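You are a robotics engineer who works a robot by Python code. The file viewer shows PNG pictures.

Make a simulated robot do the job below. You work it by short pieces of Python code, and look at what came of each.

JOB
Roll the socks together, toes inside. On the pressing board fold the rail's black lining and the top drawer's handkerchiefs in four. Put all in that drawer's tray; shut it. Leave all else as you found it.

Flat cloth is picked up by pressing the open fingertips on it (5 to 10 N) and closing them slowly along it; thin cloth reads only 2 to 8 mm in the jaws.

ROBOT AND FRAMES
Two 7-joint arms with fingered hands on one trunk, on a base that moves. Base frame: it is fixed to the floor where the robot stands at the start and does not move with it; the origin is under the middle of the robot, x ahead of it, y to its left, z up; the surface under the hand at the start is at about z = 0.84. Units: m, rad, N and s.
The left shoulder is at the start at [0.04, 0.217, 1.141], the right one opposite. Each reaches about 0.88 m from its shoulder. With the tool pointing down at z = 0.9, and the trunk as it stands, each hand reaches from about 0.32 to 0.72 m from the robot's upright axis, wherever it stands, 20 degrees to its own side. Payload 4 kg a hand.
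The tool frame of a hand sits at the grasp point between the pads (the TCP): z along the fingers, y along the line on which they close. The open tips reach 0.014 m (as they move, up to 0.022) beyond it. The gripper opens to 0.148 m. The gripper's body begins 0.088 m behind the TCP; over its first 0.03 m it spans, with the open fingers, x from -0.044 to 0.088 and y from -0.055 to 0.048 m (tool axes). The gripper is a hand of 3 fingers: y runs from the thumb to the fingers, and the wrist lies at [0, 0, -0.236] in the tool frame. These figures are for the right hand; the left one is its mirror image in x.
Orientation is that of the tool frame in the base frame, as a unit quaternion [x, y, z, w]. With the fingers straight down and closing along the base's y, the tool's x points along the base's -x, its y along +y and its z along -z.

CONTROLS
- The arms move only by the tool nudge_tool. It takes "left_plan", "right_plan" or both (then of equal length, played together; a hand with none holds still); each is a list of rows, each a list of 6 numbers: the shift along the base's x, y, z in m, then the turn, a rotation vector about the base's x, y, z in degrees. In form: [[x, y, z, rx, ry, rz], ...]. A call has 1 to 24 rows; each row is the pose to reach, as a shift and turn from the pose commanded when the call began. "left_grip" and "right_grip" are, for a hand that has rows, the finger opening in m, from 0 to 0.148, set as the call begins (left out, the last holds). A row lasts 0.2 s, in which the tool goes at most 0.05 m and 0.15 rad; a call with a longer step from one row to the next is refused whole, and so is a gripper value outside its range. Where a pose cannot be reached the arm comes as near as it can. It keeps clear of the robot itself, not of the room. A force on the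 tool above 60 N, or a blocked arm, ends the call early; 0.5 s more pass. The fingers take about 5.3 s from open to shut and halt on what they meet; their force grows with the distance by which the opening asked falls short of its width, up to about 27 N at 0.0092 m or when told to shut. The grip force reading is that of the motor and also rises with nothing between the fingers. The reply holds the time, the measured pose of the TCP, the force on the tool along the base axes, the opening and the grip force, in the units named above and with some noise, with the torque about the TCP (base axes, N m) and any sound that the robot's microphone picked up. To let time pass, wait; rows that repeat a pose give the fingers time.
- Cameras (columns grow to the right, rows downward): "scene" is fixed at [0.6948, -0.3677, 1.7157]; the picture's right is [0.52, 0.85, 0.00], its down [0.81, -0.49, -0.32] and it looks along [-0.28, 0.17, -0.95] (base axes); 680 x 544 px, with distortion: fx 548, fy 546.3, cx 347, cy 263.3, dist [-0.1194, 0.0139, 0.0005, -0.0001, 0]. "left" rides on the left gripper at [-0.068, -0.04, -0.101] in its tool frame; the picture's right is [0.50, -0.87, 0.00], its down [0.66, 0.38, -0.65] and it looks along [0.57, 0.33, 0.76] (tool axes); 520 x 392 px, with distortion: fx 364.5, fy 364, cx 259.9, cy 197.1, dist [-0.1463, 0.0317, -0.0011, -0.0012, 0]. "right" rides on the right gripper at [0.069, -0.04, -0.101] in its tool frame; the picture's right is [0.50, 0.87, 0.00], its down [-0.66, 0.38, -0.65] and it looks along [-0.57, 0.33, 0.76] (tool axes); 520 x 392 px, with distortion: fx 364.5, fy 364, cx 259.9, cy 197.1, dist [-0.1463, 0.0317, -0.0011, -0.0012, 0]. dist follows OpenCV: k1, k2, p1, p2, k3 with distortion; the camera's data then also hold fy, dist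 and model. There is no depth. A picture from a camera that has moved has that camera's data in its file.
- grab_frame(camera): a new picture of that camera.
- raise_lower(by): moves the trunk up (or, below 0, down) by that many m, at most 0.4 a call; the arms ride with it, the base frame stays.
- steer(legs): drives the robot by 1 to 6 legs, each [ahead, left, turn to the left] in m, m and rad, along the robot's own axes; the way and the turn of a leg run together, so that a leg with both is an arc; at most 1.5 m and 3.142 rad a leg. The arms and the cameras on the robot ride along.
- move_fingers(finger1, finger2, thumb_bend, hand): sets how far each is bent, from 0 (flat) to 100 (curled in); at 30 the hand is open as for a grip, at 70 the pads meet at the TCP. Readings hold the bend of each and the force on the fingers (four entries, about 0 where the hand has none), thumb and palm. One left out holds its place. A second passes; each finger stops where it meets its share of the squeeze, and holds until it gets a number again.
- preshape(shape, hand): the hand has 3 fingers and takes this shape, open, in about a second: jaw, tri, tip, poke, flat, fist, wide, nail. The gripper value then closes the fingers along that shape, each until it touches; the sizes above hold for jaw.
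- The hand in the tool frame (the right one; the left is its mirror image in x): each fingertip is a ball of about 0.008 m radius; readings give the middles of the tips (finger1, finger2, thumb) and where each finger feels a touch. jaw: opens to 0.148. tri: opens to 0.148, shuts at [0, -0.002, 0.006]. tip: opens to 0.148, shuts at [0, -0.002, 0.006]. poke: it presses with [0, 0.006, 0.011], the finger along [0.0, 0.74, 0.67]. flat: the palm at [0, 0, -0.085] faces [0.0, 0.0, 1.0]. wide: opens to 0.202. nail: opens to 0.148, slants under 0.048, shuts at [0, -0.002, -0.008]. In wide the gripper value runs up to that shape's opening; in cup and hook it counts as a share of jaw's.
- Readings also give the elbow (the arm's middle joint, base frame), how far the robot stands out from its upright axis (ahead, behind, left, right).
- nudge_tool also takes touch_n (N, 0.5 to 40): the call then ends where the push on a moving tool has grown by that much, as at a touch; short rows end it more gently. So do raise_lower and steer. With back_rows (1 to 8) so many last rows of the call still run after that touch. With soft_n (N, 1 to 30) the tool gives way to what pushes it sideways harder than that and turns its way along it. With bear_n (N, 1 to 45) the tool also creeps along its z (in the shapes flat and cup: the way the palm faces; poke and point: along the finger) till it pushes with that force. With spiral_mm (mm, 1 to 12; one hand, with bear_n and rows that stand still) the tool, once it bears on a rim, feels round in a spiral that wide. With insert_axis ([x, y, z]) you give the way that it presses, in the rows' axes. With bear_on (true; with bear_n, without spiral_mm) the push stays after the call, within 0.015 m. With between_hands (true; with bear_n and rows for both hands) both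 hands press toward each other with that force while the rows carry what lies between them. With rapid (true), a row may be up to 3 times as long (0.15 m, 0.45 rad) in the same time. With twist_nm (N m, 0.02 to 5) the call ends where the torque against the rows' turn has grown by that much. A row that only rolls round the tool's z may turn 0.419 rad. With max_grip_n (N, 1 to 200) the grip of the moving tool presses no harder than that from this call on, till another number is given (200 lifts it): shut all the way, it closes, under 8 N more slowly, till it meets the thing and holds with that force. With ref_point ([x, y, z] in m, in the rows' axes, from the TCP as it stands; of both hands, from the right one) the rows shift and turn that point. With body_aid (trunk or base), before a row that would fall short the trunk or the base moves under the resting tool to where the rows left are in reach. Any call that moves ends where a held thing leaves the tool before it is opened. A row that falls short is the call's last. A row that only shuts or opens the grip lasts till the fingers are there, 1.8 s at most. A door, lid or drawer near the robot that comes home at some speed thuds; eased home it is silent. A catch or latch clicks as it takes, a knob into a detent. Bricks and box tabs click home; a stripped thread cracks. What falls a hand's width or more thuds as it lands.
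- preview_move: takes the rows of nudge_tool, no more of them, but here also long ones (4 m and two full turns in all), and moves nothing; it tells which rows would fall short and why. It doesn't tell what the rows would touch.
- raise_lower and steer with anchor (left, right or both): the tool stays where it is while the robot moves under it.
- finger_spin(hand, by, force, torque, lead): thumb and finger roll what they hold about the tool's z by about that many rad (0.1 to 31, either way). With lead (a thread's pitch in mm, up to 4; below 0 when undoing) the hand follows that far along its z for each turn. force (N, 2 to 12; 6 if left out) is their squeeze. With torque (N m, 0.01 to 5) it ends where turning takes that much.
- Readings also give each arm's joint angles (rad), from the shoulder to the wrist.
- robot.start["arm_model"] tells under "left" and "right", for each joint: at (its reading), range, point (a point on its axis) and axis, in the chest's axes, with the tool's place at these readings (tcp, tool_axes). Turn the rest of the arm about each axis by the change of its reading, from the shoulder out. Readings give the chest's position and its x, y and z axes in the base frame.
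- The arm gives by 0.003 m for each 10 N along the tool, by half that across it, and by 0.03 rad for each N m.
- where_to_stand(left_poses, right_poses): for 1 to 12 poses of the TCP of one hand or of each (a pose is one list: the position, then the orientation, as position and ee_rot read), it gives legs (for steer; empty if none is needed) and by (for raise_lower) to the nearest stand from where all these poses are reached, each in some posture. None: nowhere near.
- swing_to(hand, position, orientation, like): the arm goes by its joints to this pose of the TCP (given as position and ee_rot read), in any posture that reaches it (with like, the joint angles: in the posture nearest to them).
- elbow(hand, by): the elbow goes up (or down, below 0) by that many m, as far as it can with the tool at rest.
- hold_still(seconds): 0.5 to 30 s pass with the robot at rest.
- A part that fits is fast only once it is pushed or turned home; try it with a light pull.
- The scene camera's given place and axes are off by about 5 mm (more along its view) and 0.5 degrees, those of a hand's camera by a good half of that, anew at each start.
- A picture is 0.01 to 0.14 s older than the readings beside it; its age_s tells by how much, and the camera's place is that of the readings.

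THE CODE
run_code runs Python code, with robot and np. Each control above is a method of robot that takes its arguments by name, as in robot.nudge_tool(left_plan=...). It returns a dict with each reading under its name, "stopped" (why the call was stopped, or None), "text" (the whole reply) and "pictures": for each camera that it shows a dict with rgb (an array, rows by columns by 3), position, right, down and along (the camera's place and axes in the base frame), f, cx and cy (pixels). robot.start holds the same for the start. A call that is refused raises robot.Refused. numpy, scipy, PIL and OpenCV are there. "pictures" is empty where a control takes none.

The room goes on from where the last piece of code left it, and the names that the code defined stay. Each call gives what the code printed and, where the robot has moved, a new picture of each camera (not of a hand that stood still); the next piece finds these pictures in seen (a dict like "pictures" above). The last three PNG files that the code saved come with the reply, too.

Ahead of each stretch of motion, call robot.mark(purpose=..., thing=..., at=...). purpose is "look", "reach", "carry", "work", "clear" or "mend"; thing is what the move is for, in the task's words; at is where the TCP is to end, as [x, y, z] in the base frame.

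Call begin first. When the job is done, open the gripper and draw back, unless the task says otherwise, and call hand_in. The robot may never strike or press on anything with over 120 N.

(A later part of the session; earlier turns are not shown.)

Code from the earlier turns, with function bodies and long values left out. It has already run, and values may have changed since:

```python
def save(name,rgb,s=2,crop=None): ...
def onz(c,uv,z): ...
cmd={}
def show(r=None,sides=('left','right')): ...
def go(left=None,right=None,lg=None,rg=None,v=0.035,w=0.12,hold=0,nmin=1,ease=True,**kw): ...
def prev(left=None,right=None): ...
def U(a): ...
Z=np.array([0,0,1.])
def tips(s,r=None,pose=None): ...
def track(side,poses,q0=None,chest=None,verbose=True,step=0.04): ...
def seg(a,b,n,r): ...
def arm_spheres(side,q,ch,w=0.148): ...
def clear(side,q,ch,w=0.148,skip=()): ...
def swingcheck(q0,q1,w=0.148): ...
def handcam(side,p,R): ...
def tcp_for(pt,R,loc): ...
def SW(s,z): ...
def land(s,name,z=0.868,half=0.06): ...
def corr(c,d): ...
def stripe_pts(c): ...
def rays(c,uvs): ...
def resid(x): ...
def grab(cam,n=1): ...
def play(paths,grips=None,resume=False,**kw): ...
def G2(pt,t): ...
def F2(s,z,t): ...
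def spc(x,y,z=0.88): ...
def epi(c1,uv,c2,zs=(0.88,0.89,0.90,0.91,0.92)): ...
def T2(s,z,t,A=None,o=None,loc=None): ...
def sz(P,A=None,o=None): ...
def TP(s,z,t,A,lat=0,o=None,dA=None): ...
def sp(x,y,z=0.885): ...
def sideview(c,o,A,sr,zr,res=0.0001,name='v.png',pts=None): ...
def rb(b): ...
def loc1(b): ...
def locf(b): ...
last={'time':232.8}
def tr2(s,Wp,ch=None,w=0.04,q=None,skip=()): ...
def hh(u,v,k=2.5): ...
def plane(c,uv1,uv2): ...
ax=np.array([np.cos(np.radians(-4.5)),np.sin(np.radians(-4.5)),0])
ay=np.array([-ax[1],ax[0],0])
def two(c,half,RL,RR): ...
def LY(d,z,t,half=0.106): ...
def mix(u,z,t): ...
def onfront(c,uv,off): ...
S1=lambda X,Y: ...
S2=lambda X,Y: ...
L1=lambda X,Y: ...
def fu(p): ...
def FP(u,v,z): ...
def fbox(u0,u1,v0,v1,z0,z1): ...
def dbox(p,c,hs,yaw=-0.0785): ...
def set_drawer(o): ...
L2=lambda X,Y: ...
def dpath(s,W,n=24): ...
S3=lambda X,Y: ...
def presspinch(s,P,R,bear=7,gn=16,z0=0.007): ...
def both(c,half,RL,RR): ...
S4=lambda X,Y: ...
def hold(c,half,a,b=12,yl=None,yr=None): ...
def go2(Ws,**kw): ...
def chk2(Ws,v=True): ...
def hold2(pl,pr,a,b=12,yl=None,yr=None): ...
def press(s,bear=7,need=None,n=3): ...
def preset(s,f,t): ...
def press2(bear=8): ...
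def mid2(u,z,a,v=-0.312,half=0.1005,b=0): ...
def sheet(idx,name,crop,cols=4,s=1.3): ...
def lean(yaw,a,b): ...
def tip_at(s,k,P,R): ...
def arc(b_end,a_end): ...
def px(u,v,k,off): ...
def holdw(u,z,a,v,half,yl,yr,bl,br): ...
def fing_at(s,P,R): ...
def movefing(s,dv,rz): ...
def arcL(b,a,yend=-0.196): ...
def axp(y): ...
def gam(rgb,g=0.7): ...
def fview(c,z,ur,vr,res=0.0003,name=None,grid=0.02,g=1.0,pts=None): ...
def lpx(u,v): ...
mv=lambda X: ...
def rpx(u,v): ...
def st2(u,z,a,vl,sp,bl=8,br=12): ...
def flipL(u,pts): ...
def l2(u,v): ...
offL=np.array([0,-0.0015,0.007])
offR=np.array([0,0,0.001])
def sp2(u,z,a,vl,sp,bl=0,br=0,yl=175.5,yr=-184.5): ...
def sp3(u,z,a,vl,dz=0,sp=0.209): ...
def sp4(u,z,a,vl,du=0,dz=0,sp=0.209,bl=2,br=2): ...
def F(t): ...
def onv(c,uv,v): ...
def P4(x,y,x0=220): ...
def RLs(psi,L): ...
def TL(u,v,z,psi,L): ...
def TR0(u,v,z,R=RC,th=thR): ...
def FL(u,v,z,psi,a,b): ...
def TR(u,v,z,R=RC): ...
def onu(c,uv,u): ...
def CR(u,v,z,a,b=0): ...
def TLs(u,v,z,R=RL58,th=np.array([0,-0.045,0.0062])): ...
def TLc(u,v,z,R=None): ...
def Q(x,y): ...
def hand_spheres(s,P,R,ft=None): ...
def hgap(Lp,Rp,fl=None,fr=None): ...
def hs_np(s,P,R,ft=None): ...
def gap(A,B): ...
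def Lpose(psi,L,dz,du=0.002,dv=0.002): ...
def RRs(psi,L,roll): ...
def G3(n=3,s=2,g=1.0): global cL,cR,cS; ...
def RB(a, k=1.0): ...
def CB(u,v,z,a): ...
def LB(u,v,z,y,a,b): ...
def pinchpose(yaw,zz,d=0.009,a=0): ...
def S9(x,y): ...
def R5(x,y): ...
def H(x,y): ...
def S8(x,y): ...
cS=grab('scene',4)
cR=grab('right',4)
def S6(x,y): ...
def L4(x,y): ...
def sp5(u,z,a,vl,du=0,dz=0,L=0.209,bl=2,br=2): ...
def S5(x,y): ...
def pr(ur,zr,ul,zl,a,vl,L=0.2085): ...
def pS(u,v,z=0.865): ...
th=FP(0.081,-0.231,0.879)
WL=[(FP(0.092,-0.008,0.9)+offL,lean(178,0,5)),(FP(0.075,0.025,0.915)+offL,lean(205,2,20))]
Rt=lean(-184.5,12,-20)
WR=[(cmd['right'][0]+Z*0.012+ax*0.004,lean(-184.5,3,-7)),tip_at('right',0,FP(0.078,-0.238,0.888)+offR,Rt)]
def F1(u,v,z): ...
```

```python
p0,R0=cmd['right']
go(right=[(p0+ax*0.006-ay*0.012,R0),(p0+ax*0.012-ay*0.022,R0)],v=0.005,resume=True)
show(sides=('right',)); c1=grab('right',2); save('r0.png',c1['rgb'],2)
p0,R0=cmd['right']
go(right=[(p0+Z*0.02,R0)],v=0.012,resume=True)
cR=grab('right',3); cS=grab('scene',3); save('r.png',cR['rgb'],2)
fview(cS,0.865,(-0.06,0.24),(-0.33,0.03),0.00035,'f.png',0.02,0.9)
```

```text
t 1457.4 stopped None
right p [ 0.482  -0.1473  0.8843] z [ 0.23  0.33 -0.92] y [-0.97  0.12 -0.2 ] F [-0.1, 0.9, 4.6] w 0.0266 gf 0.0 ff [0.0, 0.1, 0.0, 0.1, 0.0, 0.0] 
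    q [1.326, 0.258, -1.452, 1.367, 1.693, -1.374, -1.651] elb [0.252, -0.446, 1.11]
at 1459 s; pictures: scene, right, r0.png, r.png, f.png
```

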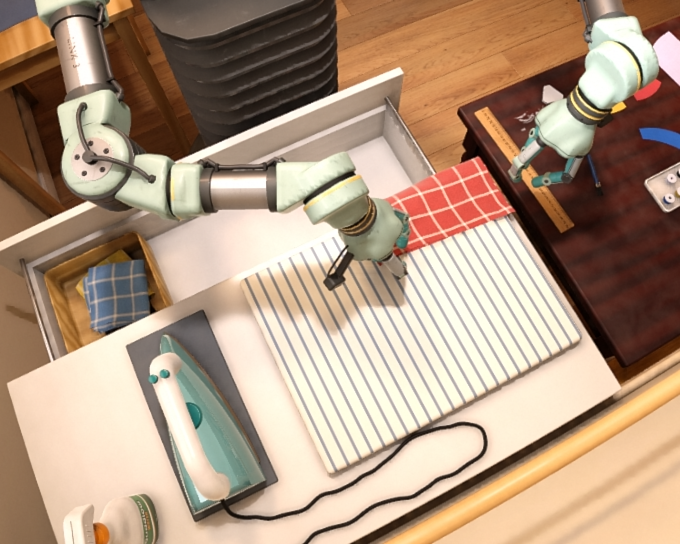

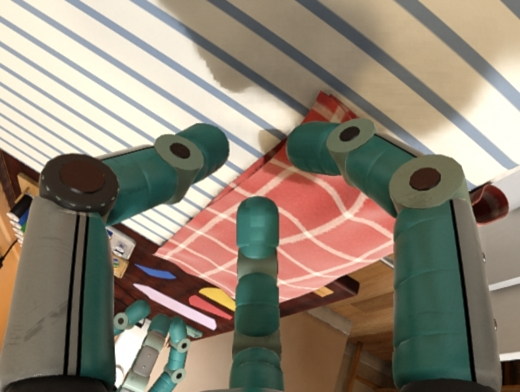

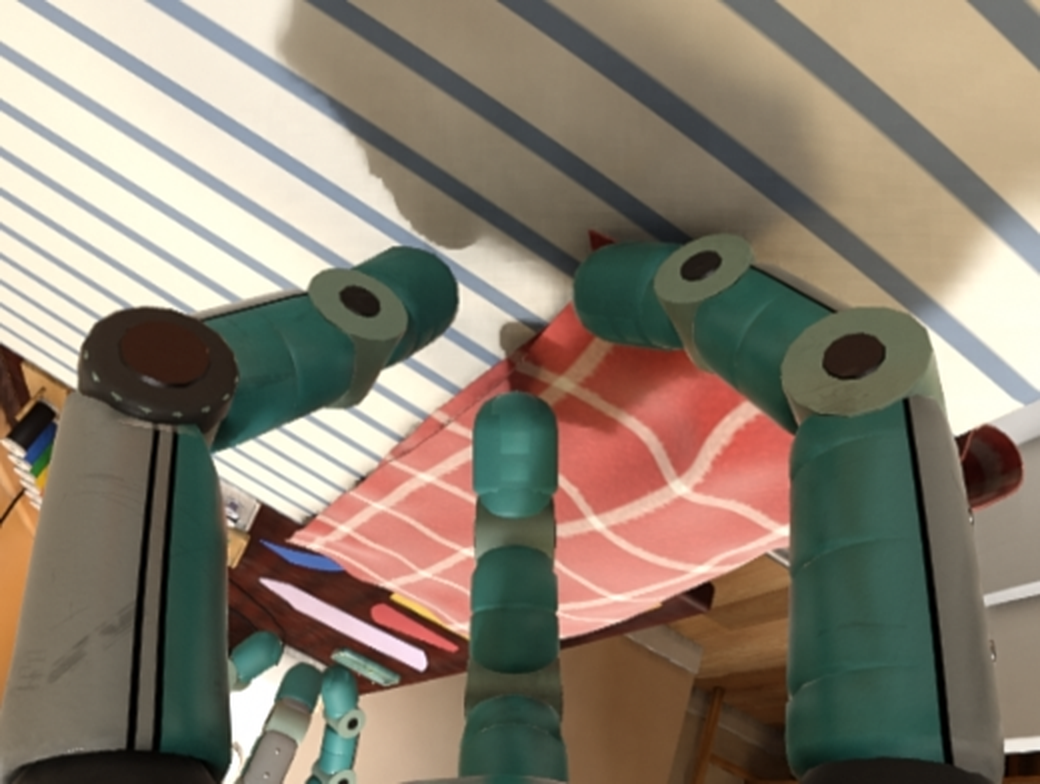

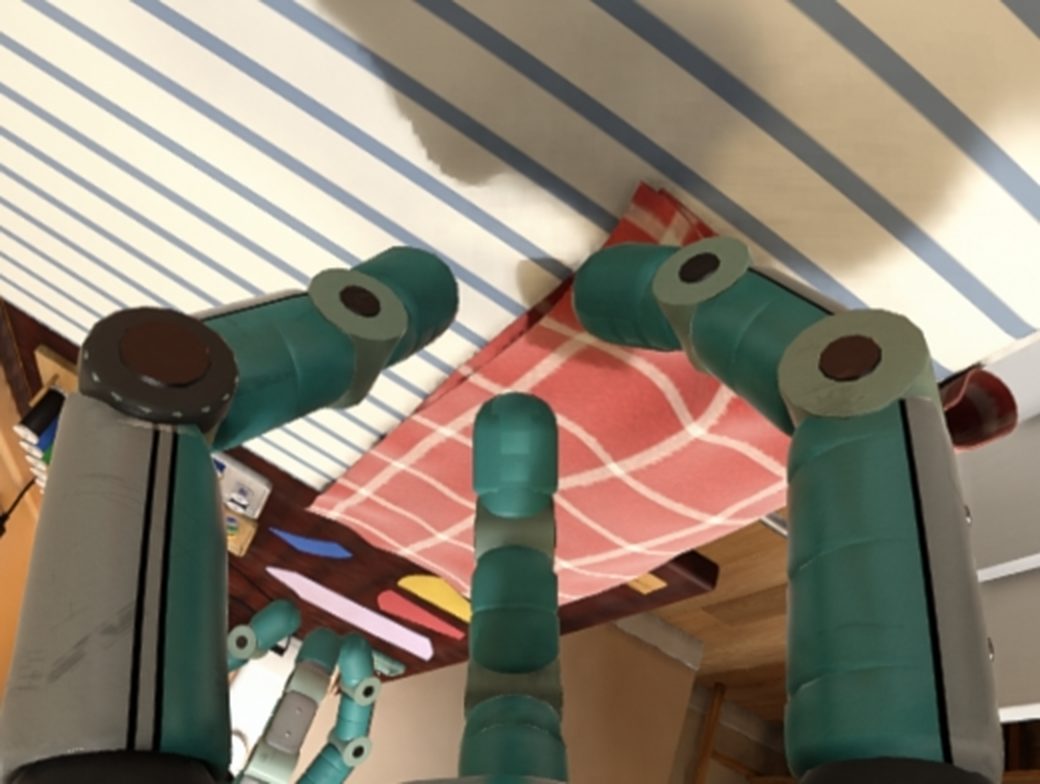

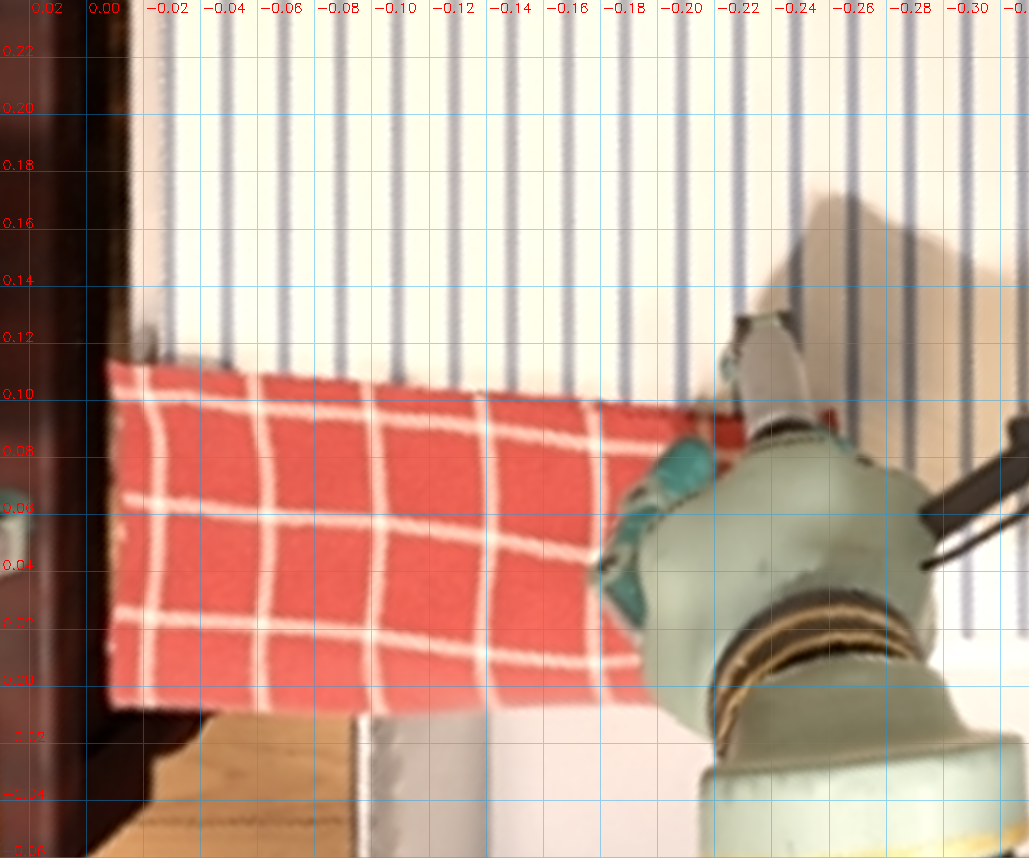

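```python
cL=grab('left',4)
for uv in [(595,215),(560,217),(520,224),(480,232),(440,240),(250,243),(222,204),(190,225)]: print(uv,onv(cL,H(*uv),-0.007))
print('top',[onv(cL,H(*uv),-0.011) for uv in [(465,263),(520,269),(570,262)]])
WR=[(FP(0.07,-0.29,0.945),lean(-225,12,-14)),(FP(0.02,-0.38,0.965),lean(-295,20,-10)),(FP(-0.04,-0.46,0.95),lean(-360,27,-10))]
tr2('right',WR,w=0.026)
prev(right=WR)
```

```text
(595, 215) [ 0.0995 -0.007   0.8527]
(560, 217) [ 0.0904 -0.007   0.8531]
(520, 224) [ 0.08  -0.007  0.855]
(480, 232) [ 0.0697 -0.007   0.8573]
(440, 240) [ 0.0595 -0.007   0.8594]
(250, 243) [ 0.01   -0.007   0.8572]
(222, 204) [-0.0003 -0.007   0.8425]
(190, 225) [-0.0079 -0.007   0.8495]
top [array([ 0.0656, -0.011 ,  0.864 ]), array([ 0.0795, -0.011 ,  0.8666]), array([ 0.0923, -0.011 ,  0.8649])]
[ 0.45 -0.19  0.94] err 0.000 0.0 q [ 1.51  0.38 -1.56  1.58  1.84 -1.49 -0.78] elb [ 0.25 -0.49  1.17] wr [ 0.4  -0.25  1.17]
       [('board', 0.064), ('top', 0.084), ('iron', 0.18)]
[ 0.39 -0.28  0.96] err 0.000 0.0 q [ 1.63  0.64 -1.69  2.01  1.69 -1.47  0.64] elb [ 0.2  -0.57  1.21] wr [ 0.31 -0.31  1.18]
       [('board', 0.084), ('top', 0.104), ('iron', 0.146)]
[ 0.33 -0.36  0.95] err 0.000 0.0 q [ 1.55  0.95 -1.69  2.36  1.43 -1.49  1.86] elb [ 0.12 -0.65  1.18] wr [ 0.22 -0.39  1.16]
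       [('board', 0.087), ('top', 0.1), ('iron', 0.103)]
every row is in reach
right fingertips at the last pose, as now bent (base frame): [[0.337, -0.336, 0.951], [0.339, -0.374, 0.947], [0.31, -0.354, 0.935]]
at 1459 s; pictures: scene
```

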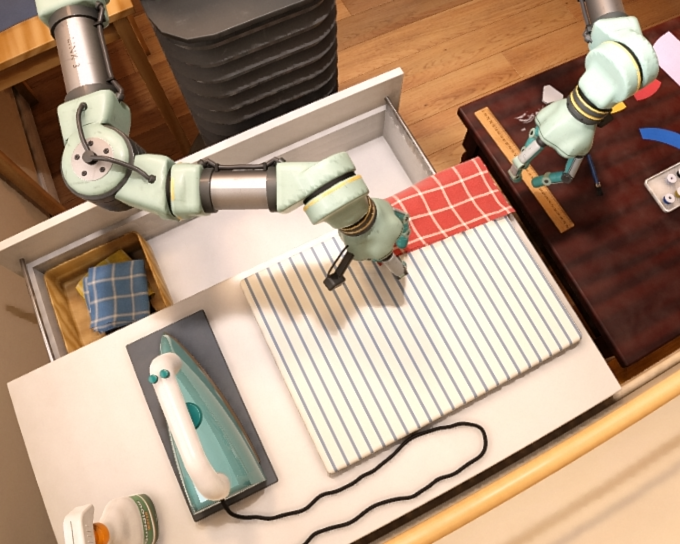

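```python
robot.mark(purpose='reach',thing='red handkerchief',at=list(FP(0.042,-0.03,0.87)))
preset('left',67,55)
us=0.042
WL=[TL(0.055,0.042,0.895,228,28),TL(us,0.036,0.868,255,40),TL(us,0.018,0.8495,266,44)]
tr2('left',WL,w=0.03)
print([fu(t) for t in tips('left',pose=WL[-1])])
if 'every row' in prev(left=WL,right=WR)['text']:
    go(left=WL,right=WR,v=0.025,w=0.12,resume=True)
show(); G3(4)
print([fu(t) for t in tips('left')])
fview(cS,0.865,(-0.06,0.24),(-0.33,0.03),0.00035,'f.png',0.02,0.9)
```

```text
left [66.0, 67.0, 55.0] [[-0.0118, 0.0072, 0.0061], [0.0119, 0.007, 0.0057], [0.0007, -0.0352, 0.0063]]
[0.44 0.12 0.92] err 0.000 0.0 q [ 1.43  0.74 -1.48  1.07 -1.89  2.05  0.56] elb [0.25 0.28 1.15] wr [0.51 0.2  1.13]
       [('board', 0.056), ('top', 0.065), ('dleft', 0.163)]
[0.44 0.11 0.9 ] err 0.000 0.0 q [ 1.19  0.86 -1.22  1.15 -1.68  1.79  1.03] elb [0.21 0.32 1.1 ] wr [0.48 0.26 1.08]
       [('board', 0.038), ('top', 0.04), ('dleft', 0.136)]
[0.44 0.09 0.89] err 0.000 0.0 q [ 1.05  0.9  -1.1   1.26 -1.6   1.58  1.29] elb [0.19 0.33 1.08] wr [0.45 0.26 1.06]
       [('top', 0.016), ('board', 0.019), ('dleft', 0.113)]
[array([ 0.0299, -0.014 ,  0.8861]), array([ 0.0536, -0.0133,  0.8862]), array([0.0421, 0.0165, 0.8565])]
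every row is in reach
left fingertips at the last pose, as now bent (base frame): [[0.43, 0.085, 0.88], [0.454, 0.084, 0.88], [0.445, 0.115, 0.85]]
right fingertips at the last pose, as now bent (base frame): [[0.338, -0.337, 0.952], [0.339, -0.374, 0.947], [0.31, -0.354, 0.935]]
t 1466.7 stopped None
left p [0.4431 0.0937 0.8792] z [-0.05 -0.69 -0.72] y [-0.06 -0.72  0.69] F [0.4, 0.2, 0.7] w 0.0295 gf 0.1 ff [0.2, 0.0, 0.1, 0.0, 0.1, 0.0] 
    q [1.037, 0.902, -1.1, 1.255, -1.595, 1.573, 1.267] elb [0.182, 0.329, 1.079]
right p [ 0.3258 -0.3561  0.9494] z [ 0.46  0.13 -0.88] y [ 0.89 -0.03  0.46] F [0.8, -0.5, 2.2] w 0.0259 gf 0.1 ff [0.1, 0.0, 0.0, 0.1, 0.0, 0.0] 
    q [1.571, 0.941, -1.714, 2.367, 1.436, -1.484, 1.874] elb [0.123, -0.65, 1.189]
[array([ 0.0297, -0.0125,  0.8798]), array([ 0.0534, -0.012 ,  0.88  ]), array([0.0422, 0.0179, 0.8502])]
at 1467 s; pictures: scene, right, left, l.png, r.png, f.png
```

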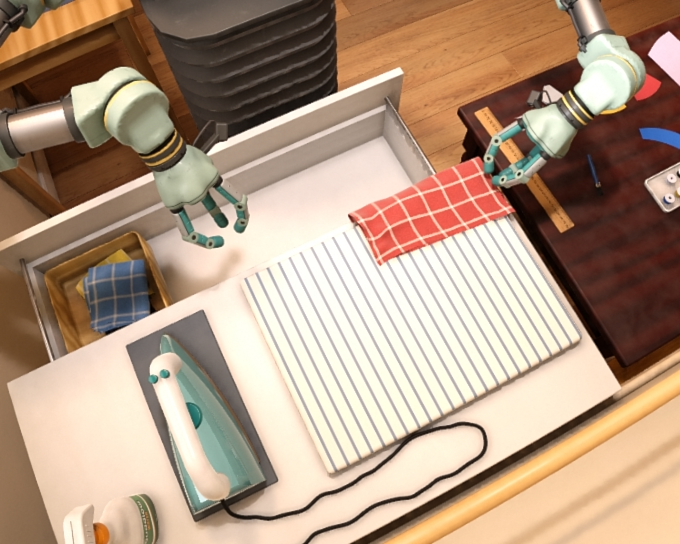

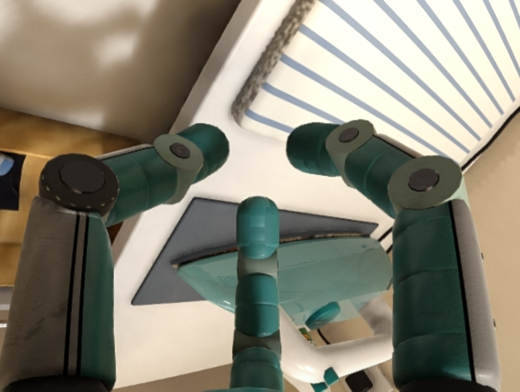

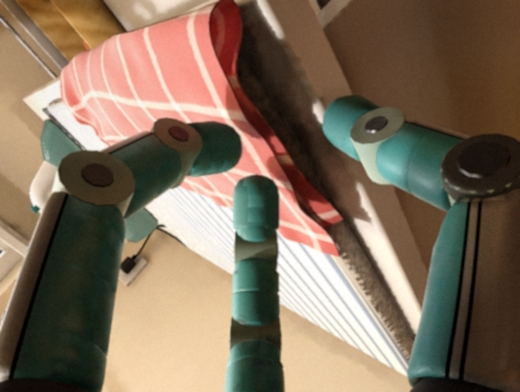

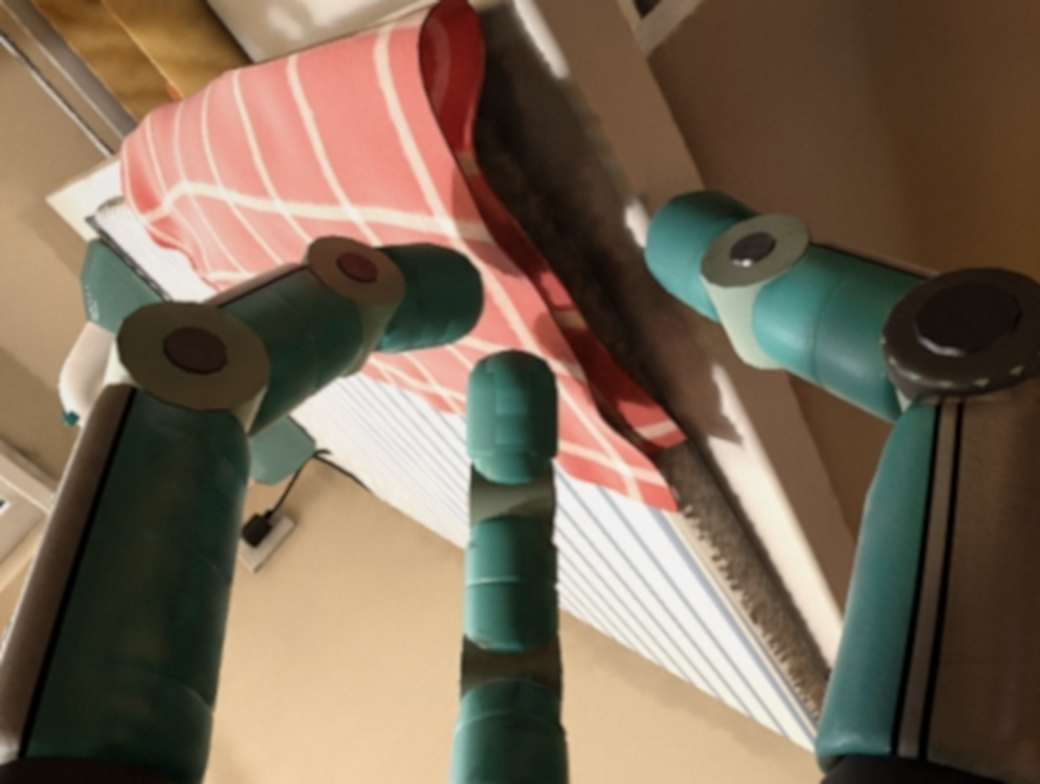

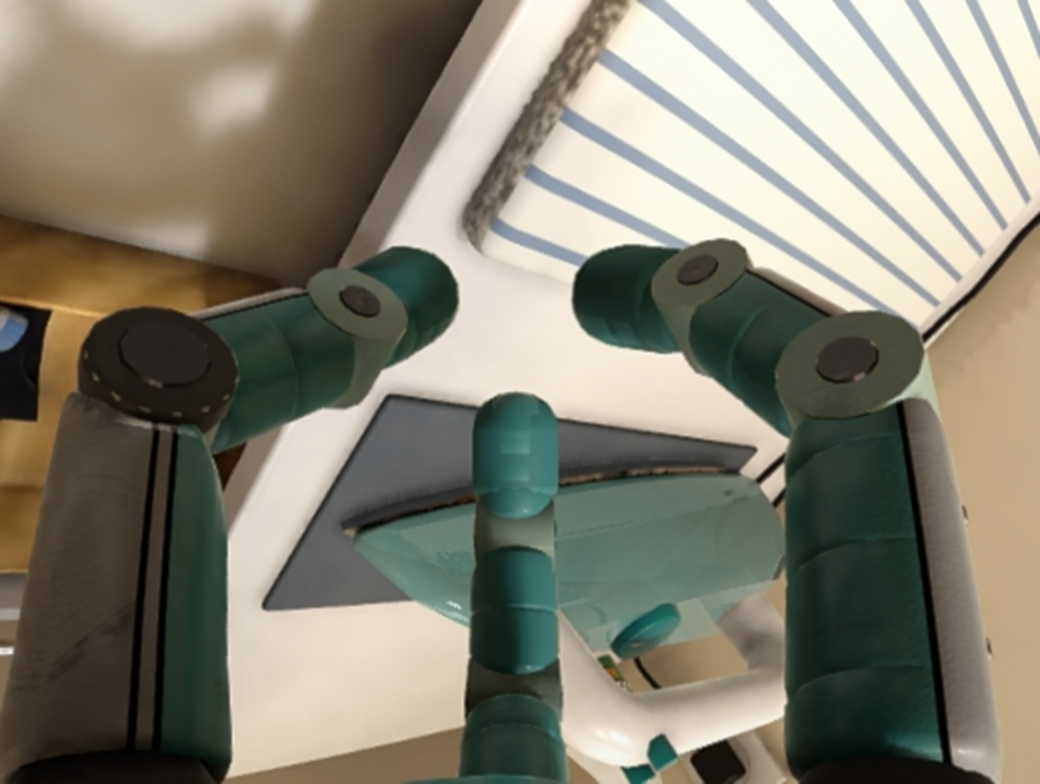

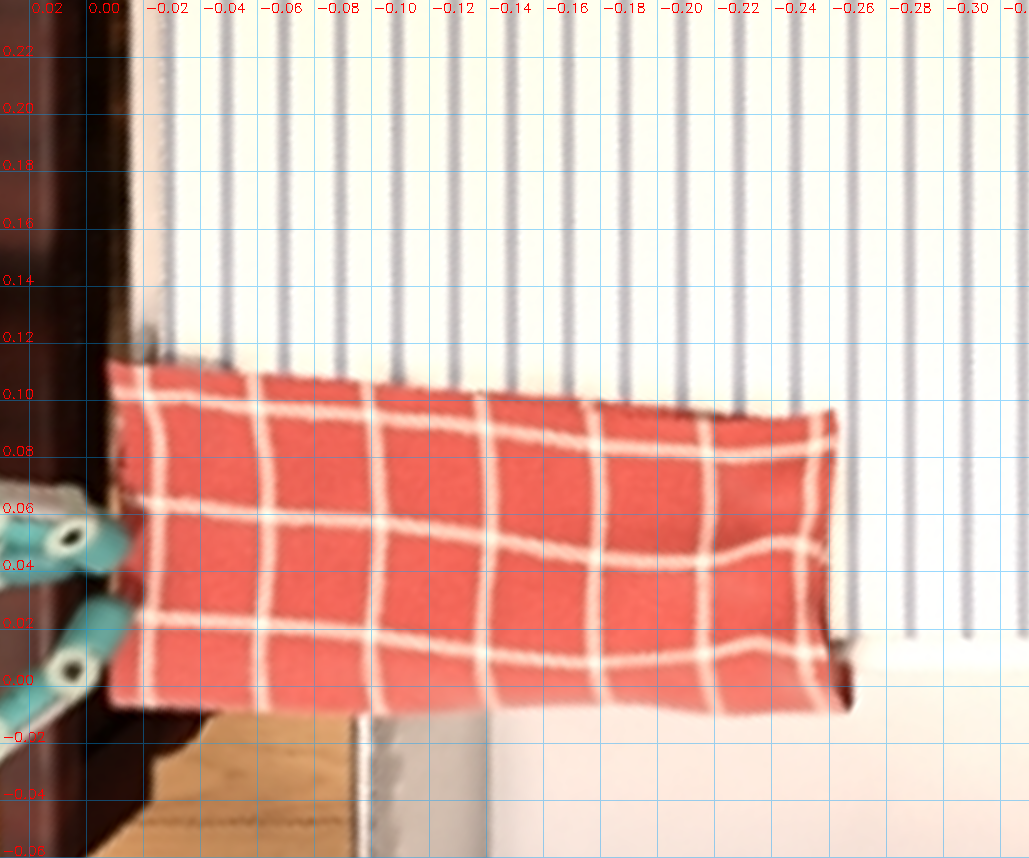

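```python
for uv in [(478,165),(500,205),(525,238),(550,270),(575,302),(600,340),(686,438)]: print(uv,onv(cL,H(*uv),-0.007))
print('top',[onv(cL,H(*uv),-0.011) for uv in [(495,240),(530,282),(555,320)]])
go(left=[TL(us,0.002,0.8485,266,44),TL(us,-0.0115,0.8485,266,44)],v=0.005,resume=True)
show(sides=('left',)); print([fu(t) for t in tips('left')]); cL=grab('left',3); save('l.png',gam(cL['rgb'],0.75),4,(150,20,400,260))
```

```text
(478, 165) [ 0.0146 -0.007   0.8607]
(500, 205) [ 0.0227 -0.007   0.8614]
(525, 238) [ 0.0307 -0.007   0.8608]
(550, 270) [ 0.0392 -0.007   0.86  ]
(575, 302) [ 0.0484 -0.007   0.8592]
(600, 340) [ 0.0592 -0.007   0.859 ]
(686, 438) [ 0.0987 -0.007   0.8531]
top [array([ 0.0286, -0.011 ,  0.864 ]), array([ 0.0401, -0.011 ,  0.8628]), array([ 0.0503, -0.011 ,  0.8628])]
t 1468.6 stopped None
left p [0.4403 0.0648 0.878 ] z [-0.05 -0.69 -0.72] y [-0.06 -0.72  0.69] F [0.7, 0.3, 1.4] w 0.0295 gf 0.1 ff [0.0, 0.0, 0.0, 0.1, 0.0, 0.0] 
    q [1.025, 0.878, -1.093, 1.321, -1.613, 1.518, 1.365] elb [0.186, 0.323, 1.073]
[array([ 0.0292, -0.0415,  0.8786]), array([ 0.0529, -0.0411,  0.8788]), array([ 0.0416, -0.0111,  0.849 ])]
at 1469 s; pictures: scene, left, l.png
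```

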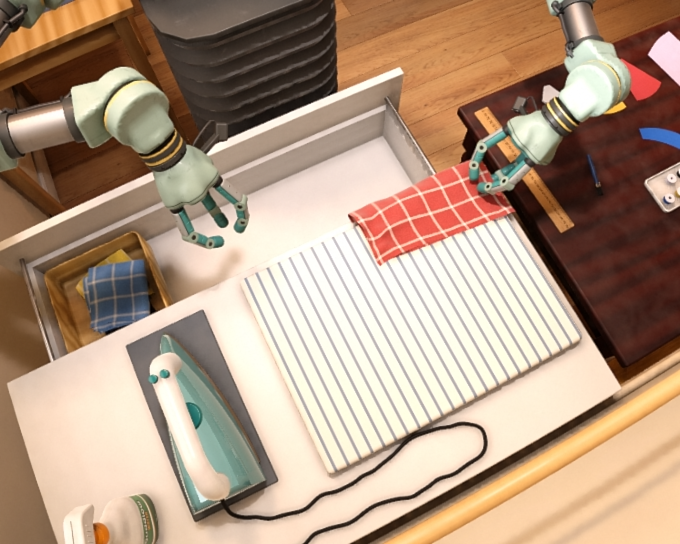

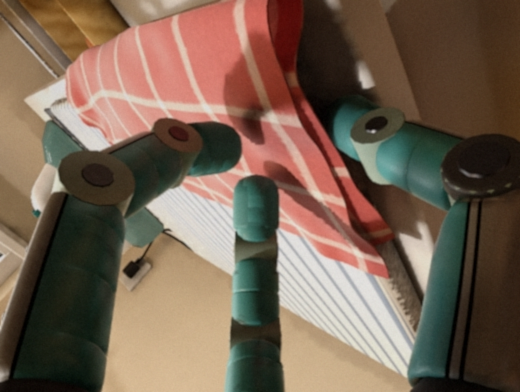

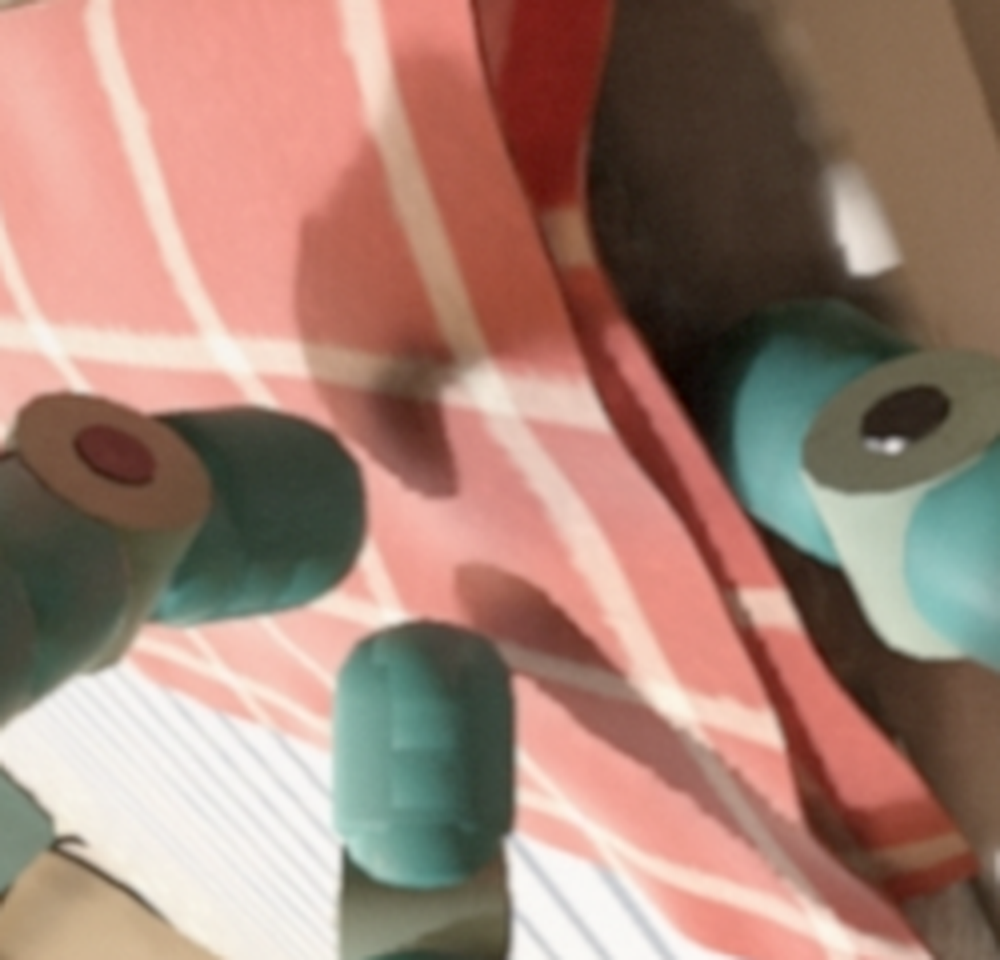

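```python
go(left=[TL(us,-0.0122,0.857,266,41),TL(us,-0.0135,0.865,266,36)],v=0.004,w=0.05,resume=True)
show(sides=('left',)); print([fu(t) for t in tips('left')]); cL=grab('left',3); save('l.png',gam(cL['rgb'],0.75),4,(150,20,400,260))
cS=grab('scene',3); save('s.png',cS['rgb'],9,(440,140,550,240))
```

```text
t 1470.2 stopped None
left p [0.4404 0.0583 0.8916] z [-0.04 -0.59 -0.81] y [-0.06 -0.81  0.59] F [0.6, 0.2, 1.2] w 0.0295 gf 0.1 ff [0.0, 0.0, 0.0, 0.1, 0.0, 0.1] 
    q [1.112, 0.876, -1.155, 1.422, -1.747, 1.539, 1.527] elb [0.196, 0.321, 1.092]
[array([ 0.0298, -0.048 ,  0.8909]), array([ 0.0535, -0.0476,  0.8911]), array([ 0.0423, -0.0138,  0.8658])]
at 1470 s; pictures: scene, left, l.png, s.png
```

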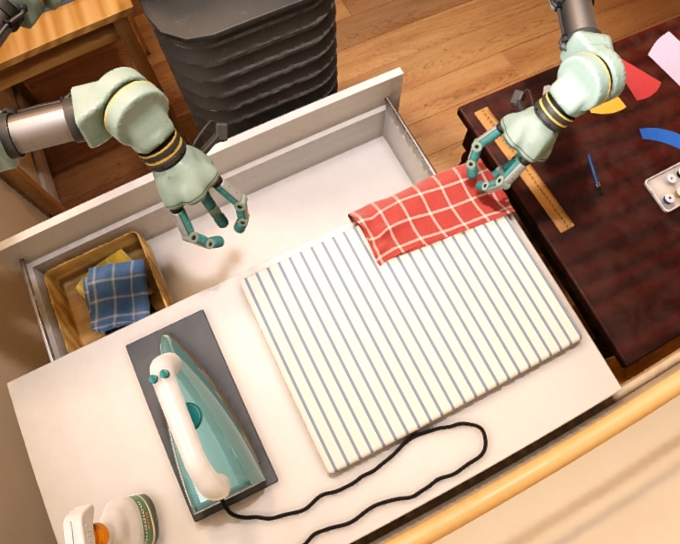

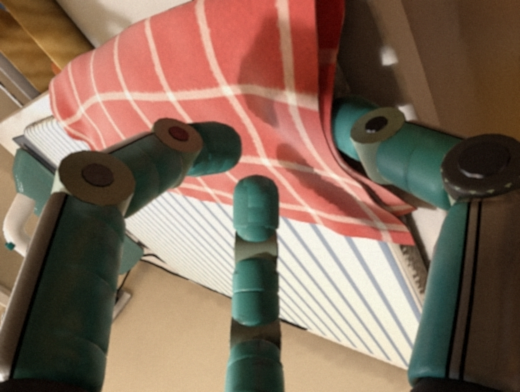

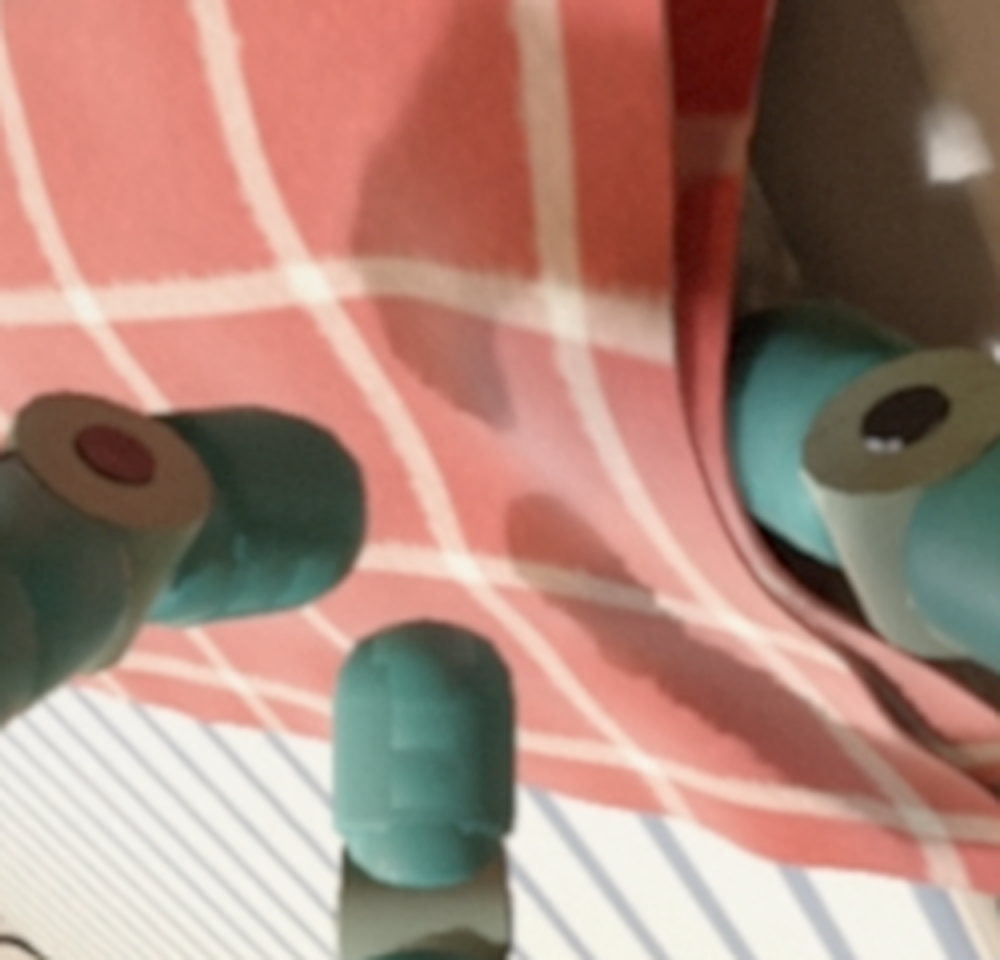

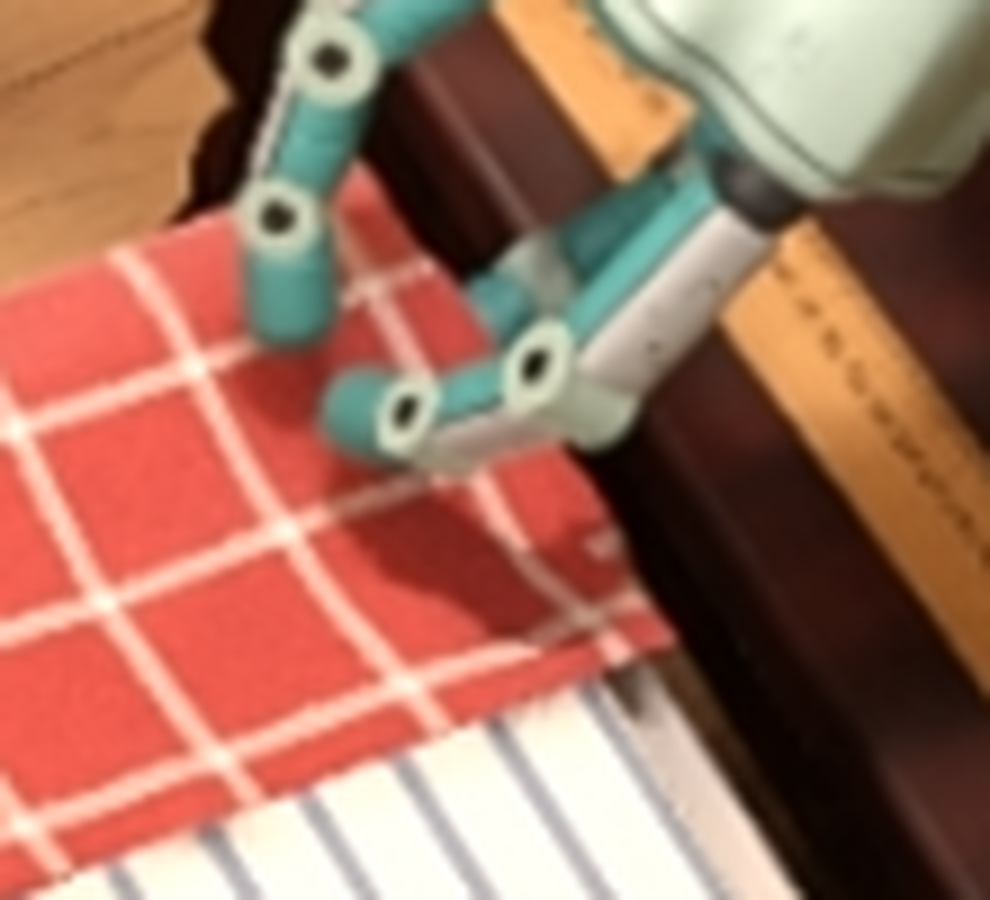

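```python
p0,R0=cmd['left']
robot.mark(purpose='work',thing='red handkerchief',at=list(FP(0.035,-0.255,0.889)))
go(left=[(p0+ay*0.018-Z*0.005,R0)],lg=0,v=0.0022,hold=2,max_grip_n=14,resume=True,ease=False)
show(sides=('left',)); print([fu(t) for t in tips('left')],last['left_bend']); cL=grab('left',3); save('l.png',gam(cL['rgb'],0.75),4,(150,20,400,260))
cS=grab('scene',3); save('s.png',cS['rgb'],9,(440,140,550,240))
```

```text
t 1472.5 stopped None
left p [0.4415 0.076  0.8861] z [-0.04 -0.59 -0.81] y [-0.07 -0.81  0.59] F [0.3, -0.4, 0.6] w 0.0 gf 14.3 ff [0.0, 0.0, 0.0, 0.0, 0.0, 0.0] 
    q [1.107, 0.894, -1.159, 1.388, -1.733, 1.552, 1.466] elb [0.192, 0.326, 1.092]
[array([ 0.0362, -0.0299,  0.8812]), array([ 0.0463, -0.0293,  0.8799]), array([ 0.0411, -0.0147,  0.874 ])] [69.0, 70.0, 68.0]
at 1473 s; pictures: scene, left, l.png, s.png
```

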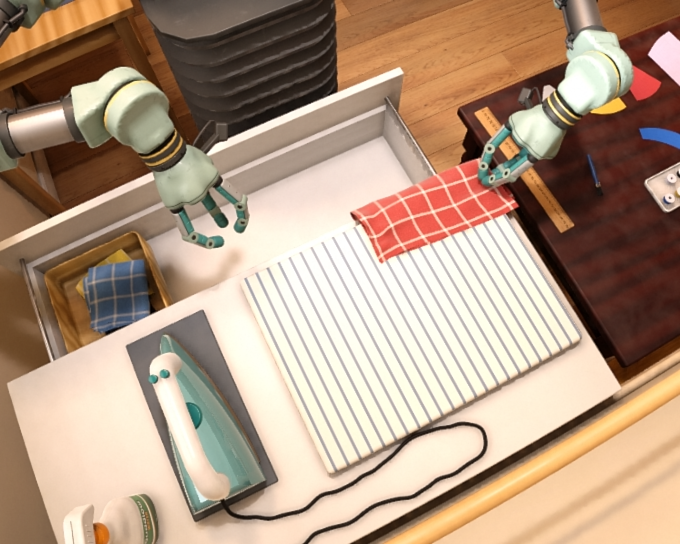

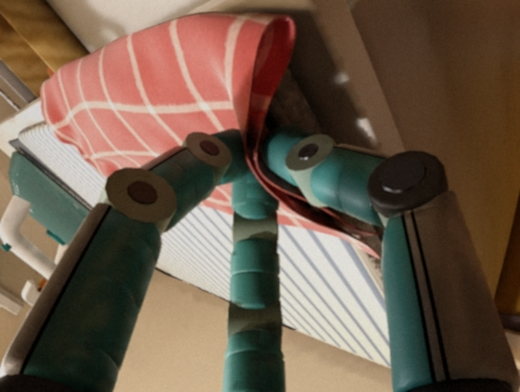

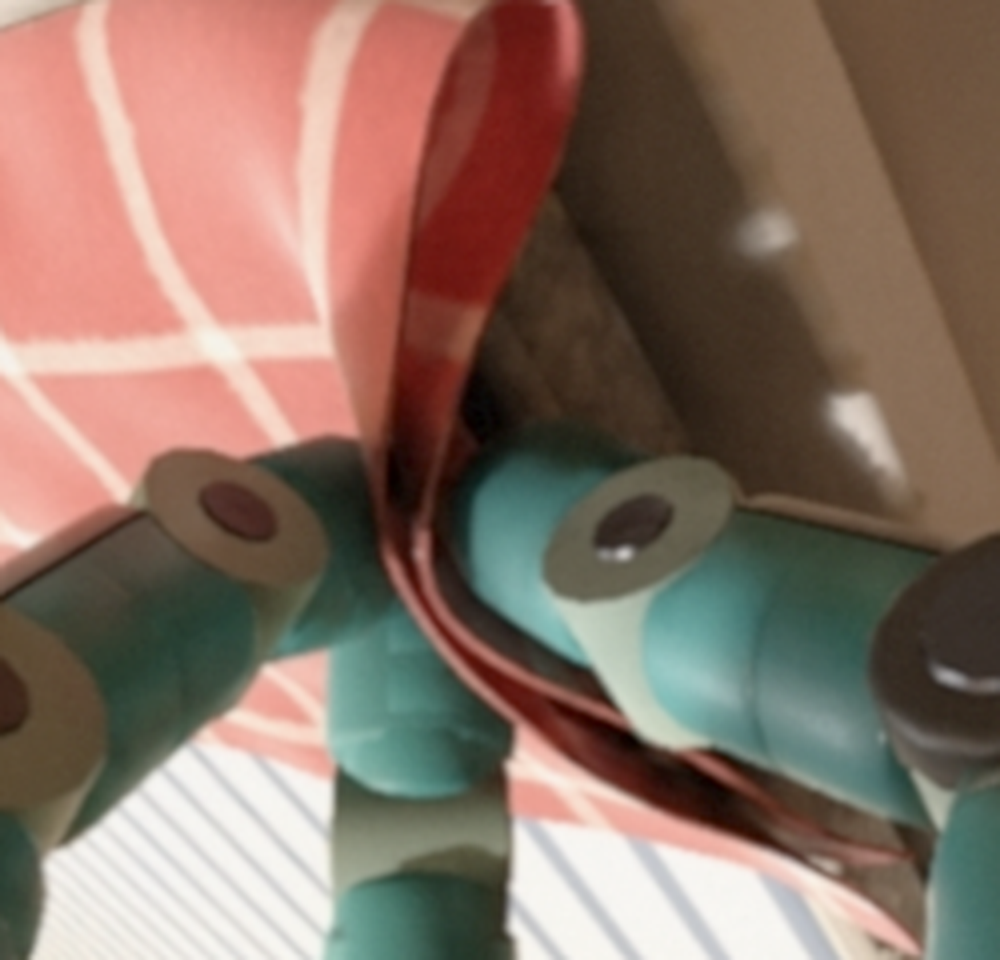

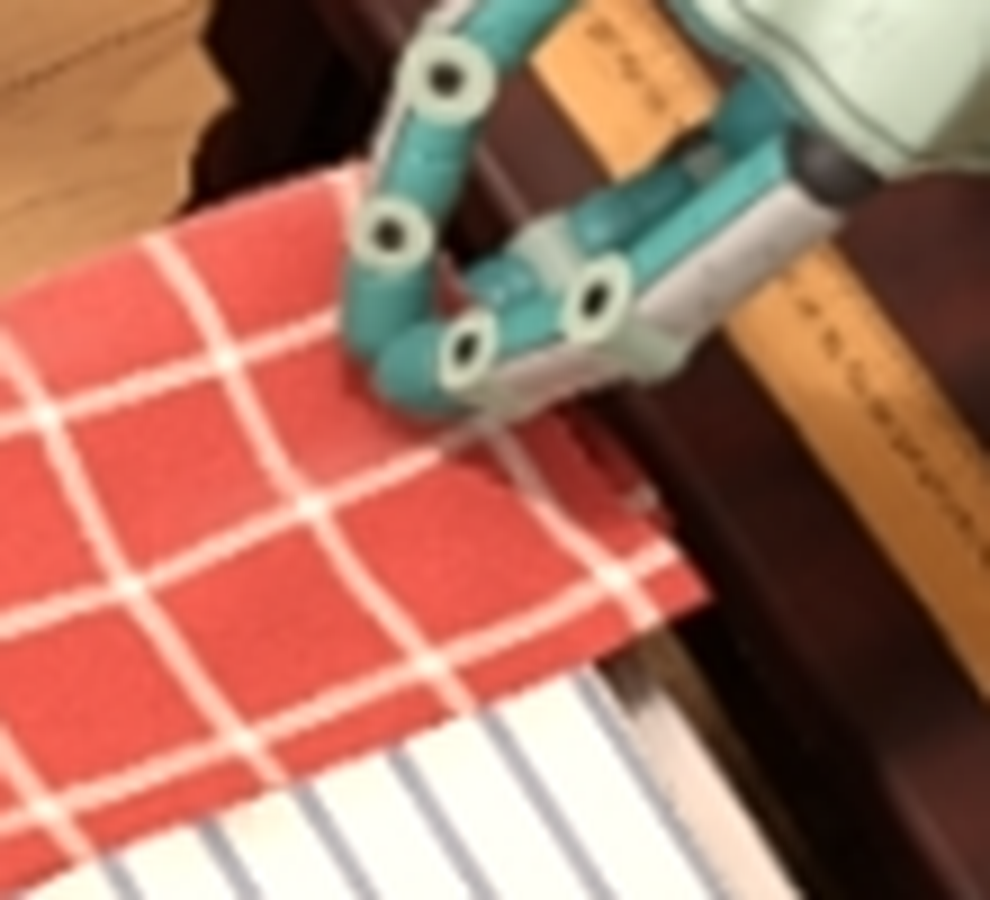

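```python
W1=[FL(0.041,-0.034,0.910,265,2,29),FL(0.04,-0.058,0.937,263,5,20),FL(0.039,-0.096,0.953,259,8,8),FL(0.037,-0.14,0.952,252,8,-6)]
tr2('left',W1,w=0)
go(left=W1,v=0.012,w=0.08,resume=True)
show(sides=('left',)); G3(3)
save('s.png',cS['rgb'],6,(340,110,540,290))
```

```text
[0.44 0.06 0.92] err 0.000 0.0 q [ 1.2   0.88 -1.2   1.51 -1.87  1.59  1.64] elb [0.2  0.32 1.11] wr [0.44 0.18 1.12]
       [('board', 0.038), ('top', 0.058), ('dleft', 0.143)]
[0.44 0.04 0.94] err 0.000 0.0 q [ 1.32  0.84 -1.27  1.66 -2.05  1.66  1.8 ] elb [0.22 0.31 1.13] wr [0.42 0.12 1.16]
       [('board', 0.066), ('top', 0.086), ('dleft', 0.17)]
[ 0.43 -0.    0.96] err 0.000 0.0 q [ 1.45  0.71 -1.4   1.75 -2.25  1.8   1.93] elb [0.25 0.27 1.16] wr [0.4  0.03 1.19]
       [('board', 0.083), ('top', 0.103), ('dleft', 0.19)]
[ 0.43 -0.04  0.96] err 0.000 0.0 q [ 1.58  0.48 -1.6   1.7  -2.37  1.95  1.92] elb [0.29 0.19 1.2 ] wr [ 0.39 -0.07  1.19]
       [('board', 0.082), ('top', 0.102), ('dleft', 0.202)]
t 1476.7 stopped None
left p [ 0.4277 -0.0429  0.9525] z [ 0.14  0.1  -0.98] y [-0.31 -0.94 -0.14] F [0.0, 0.2, 0.8] w 0.0 gf 14.3 ff [0.0, 0.1, 0.1, 0.1, 0.0, 0.0] 
    q [1.578, 0.494, -1.599, 1.726, -2.374, 1.95, 1.925] elb [0.288, 0.197, 1.195]
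at 1477 s; pictures: scene, left, l.png, r.png, s.png
```

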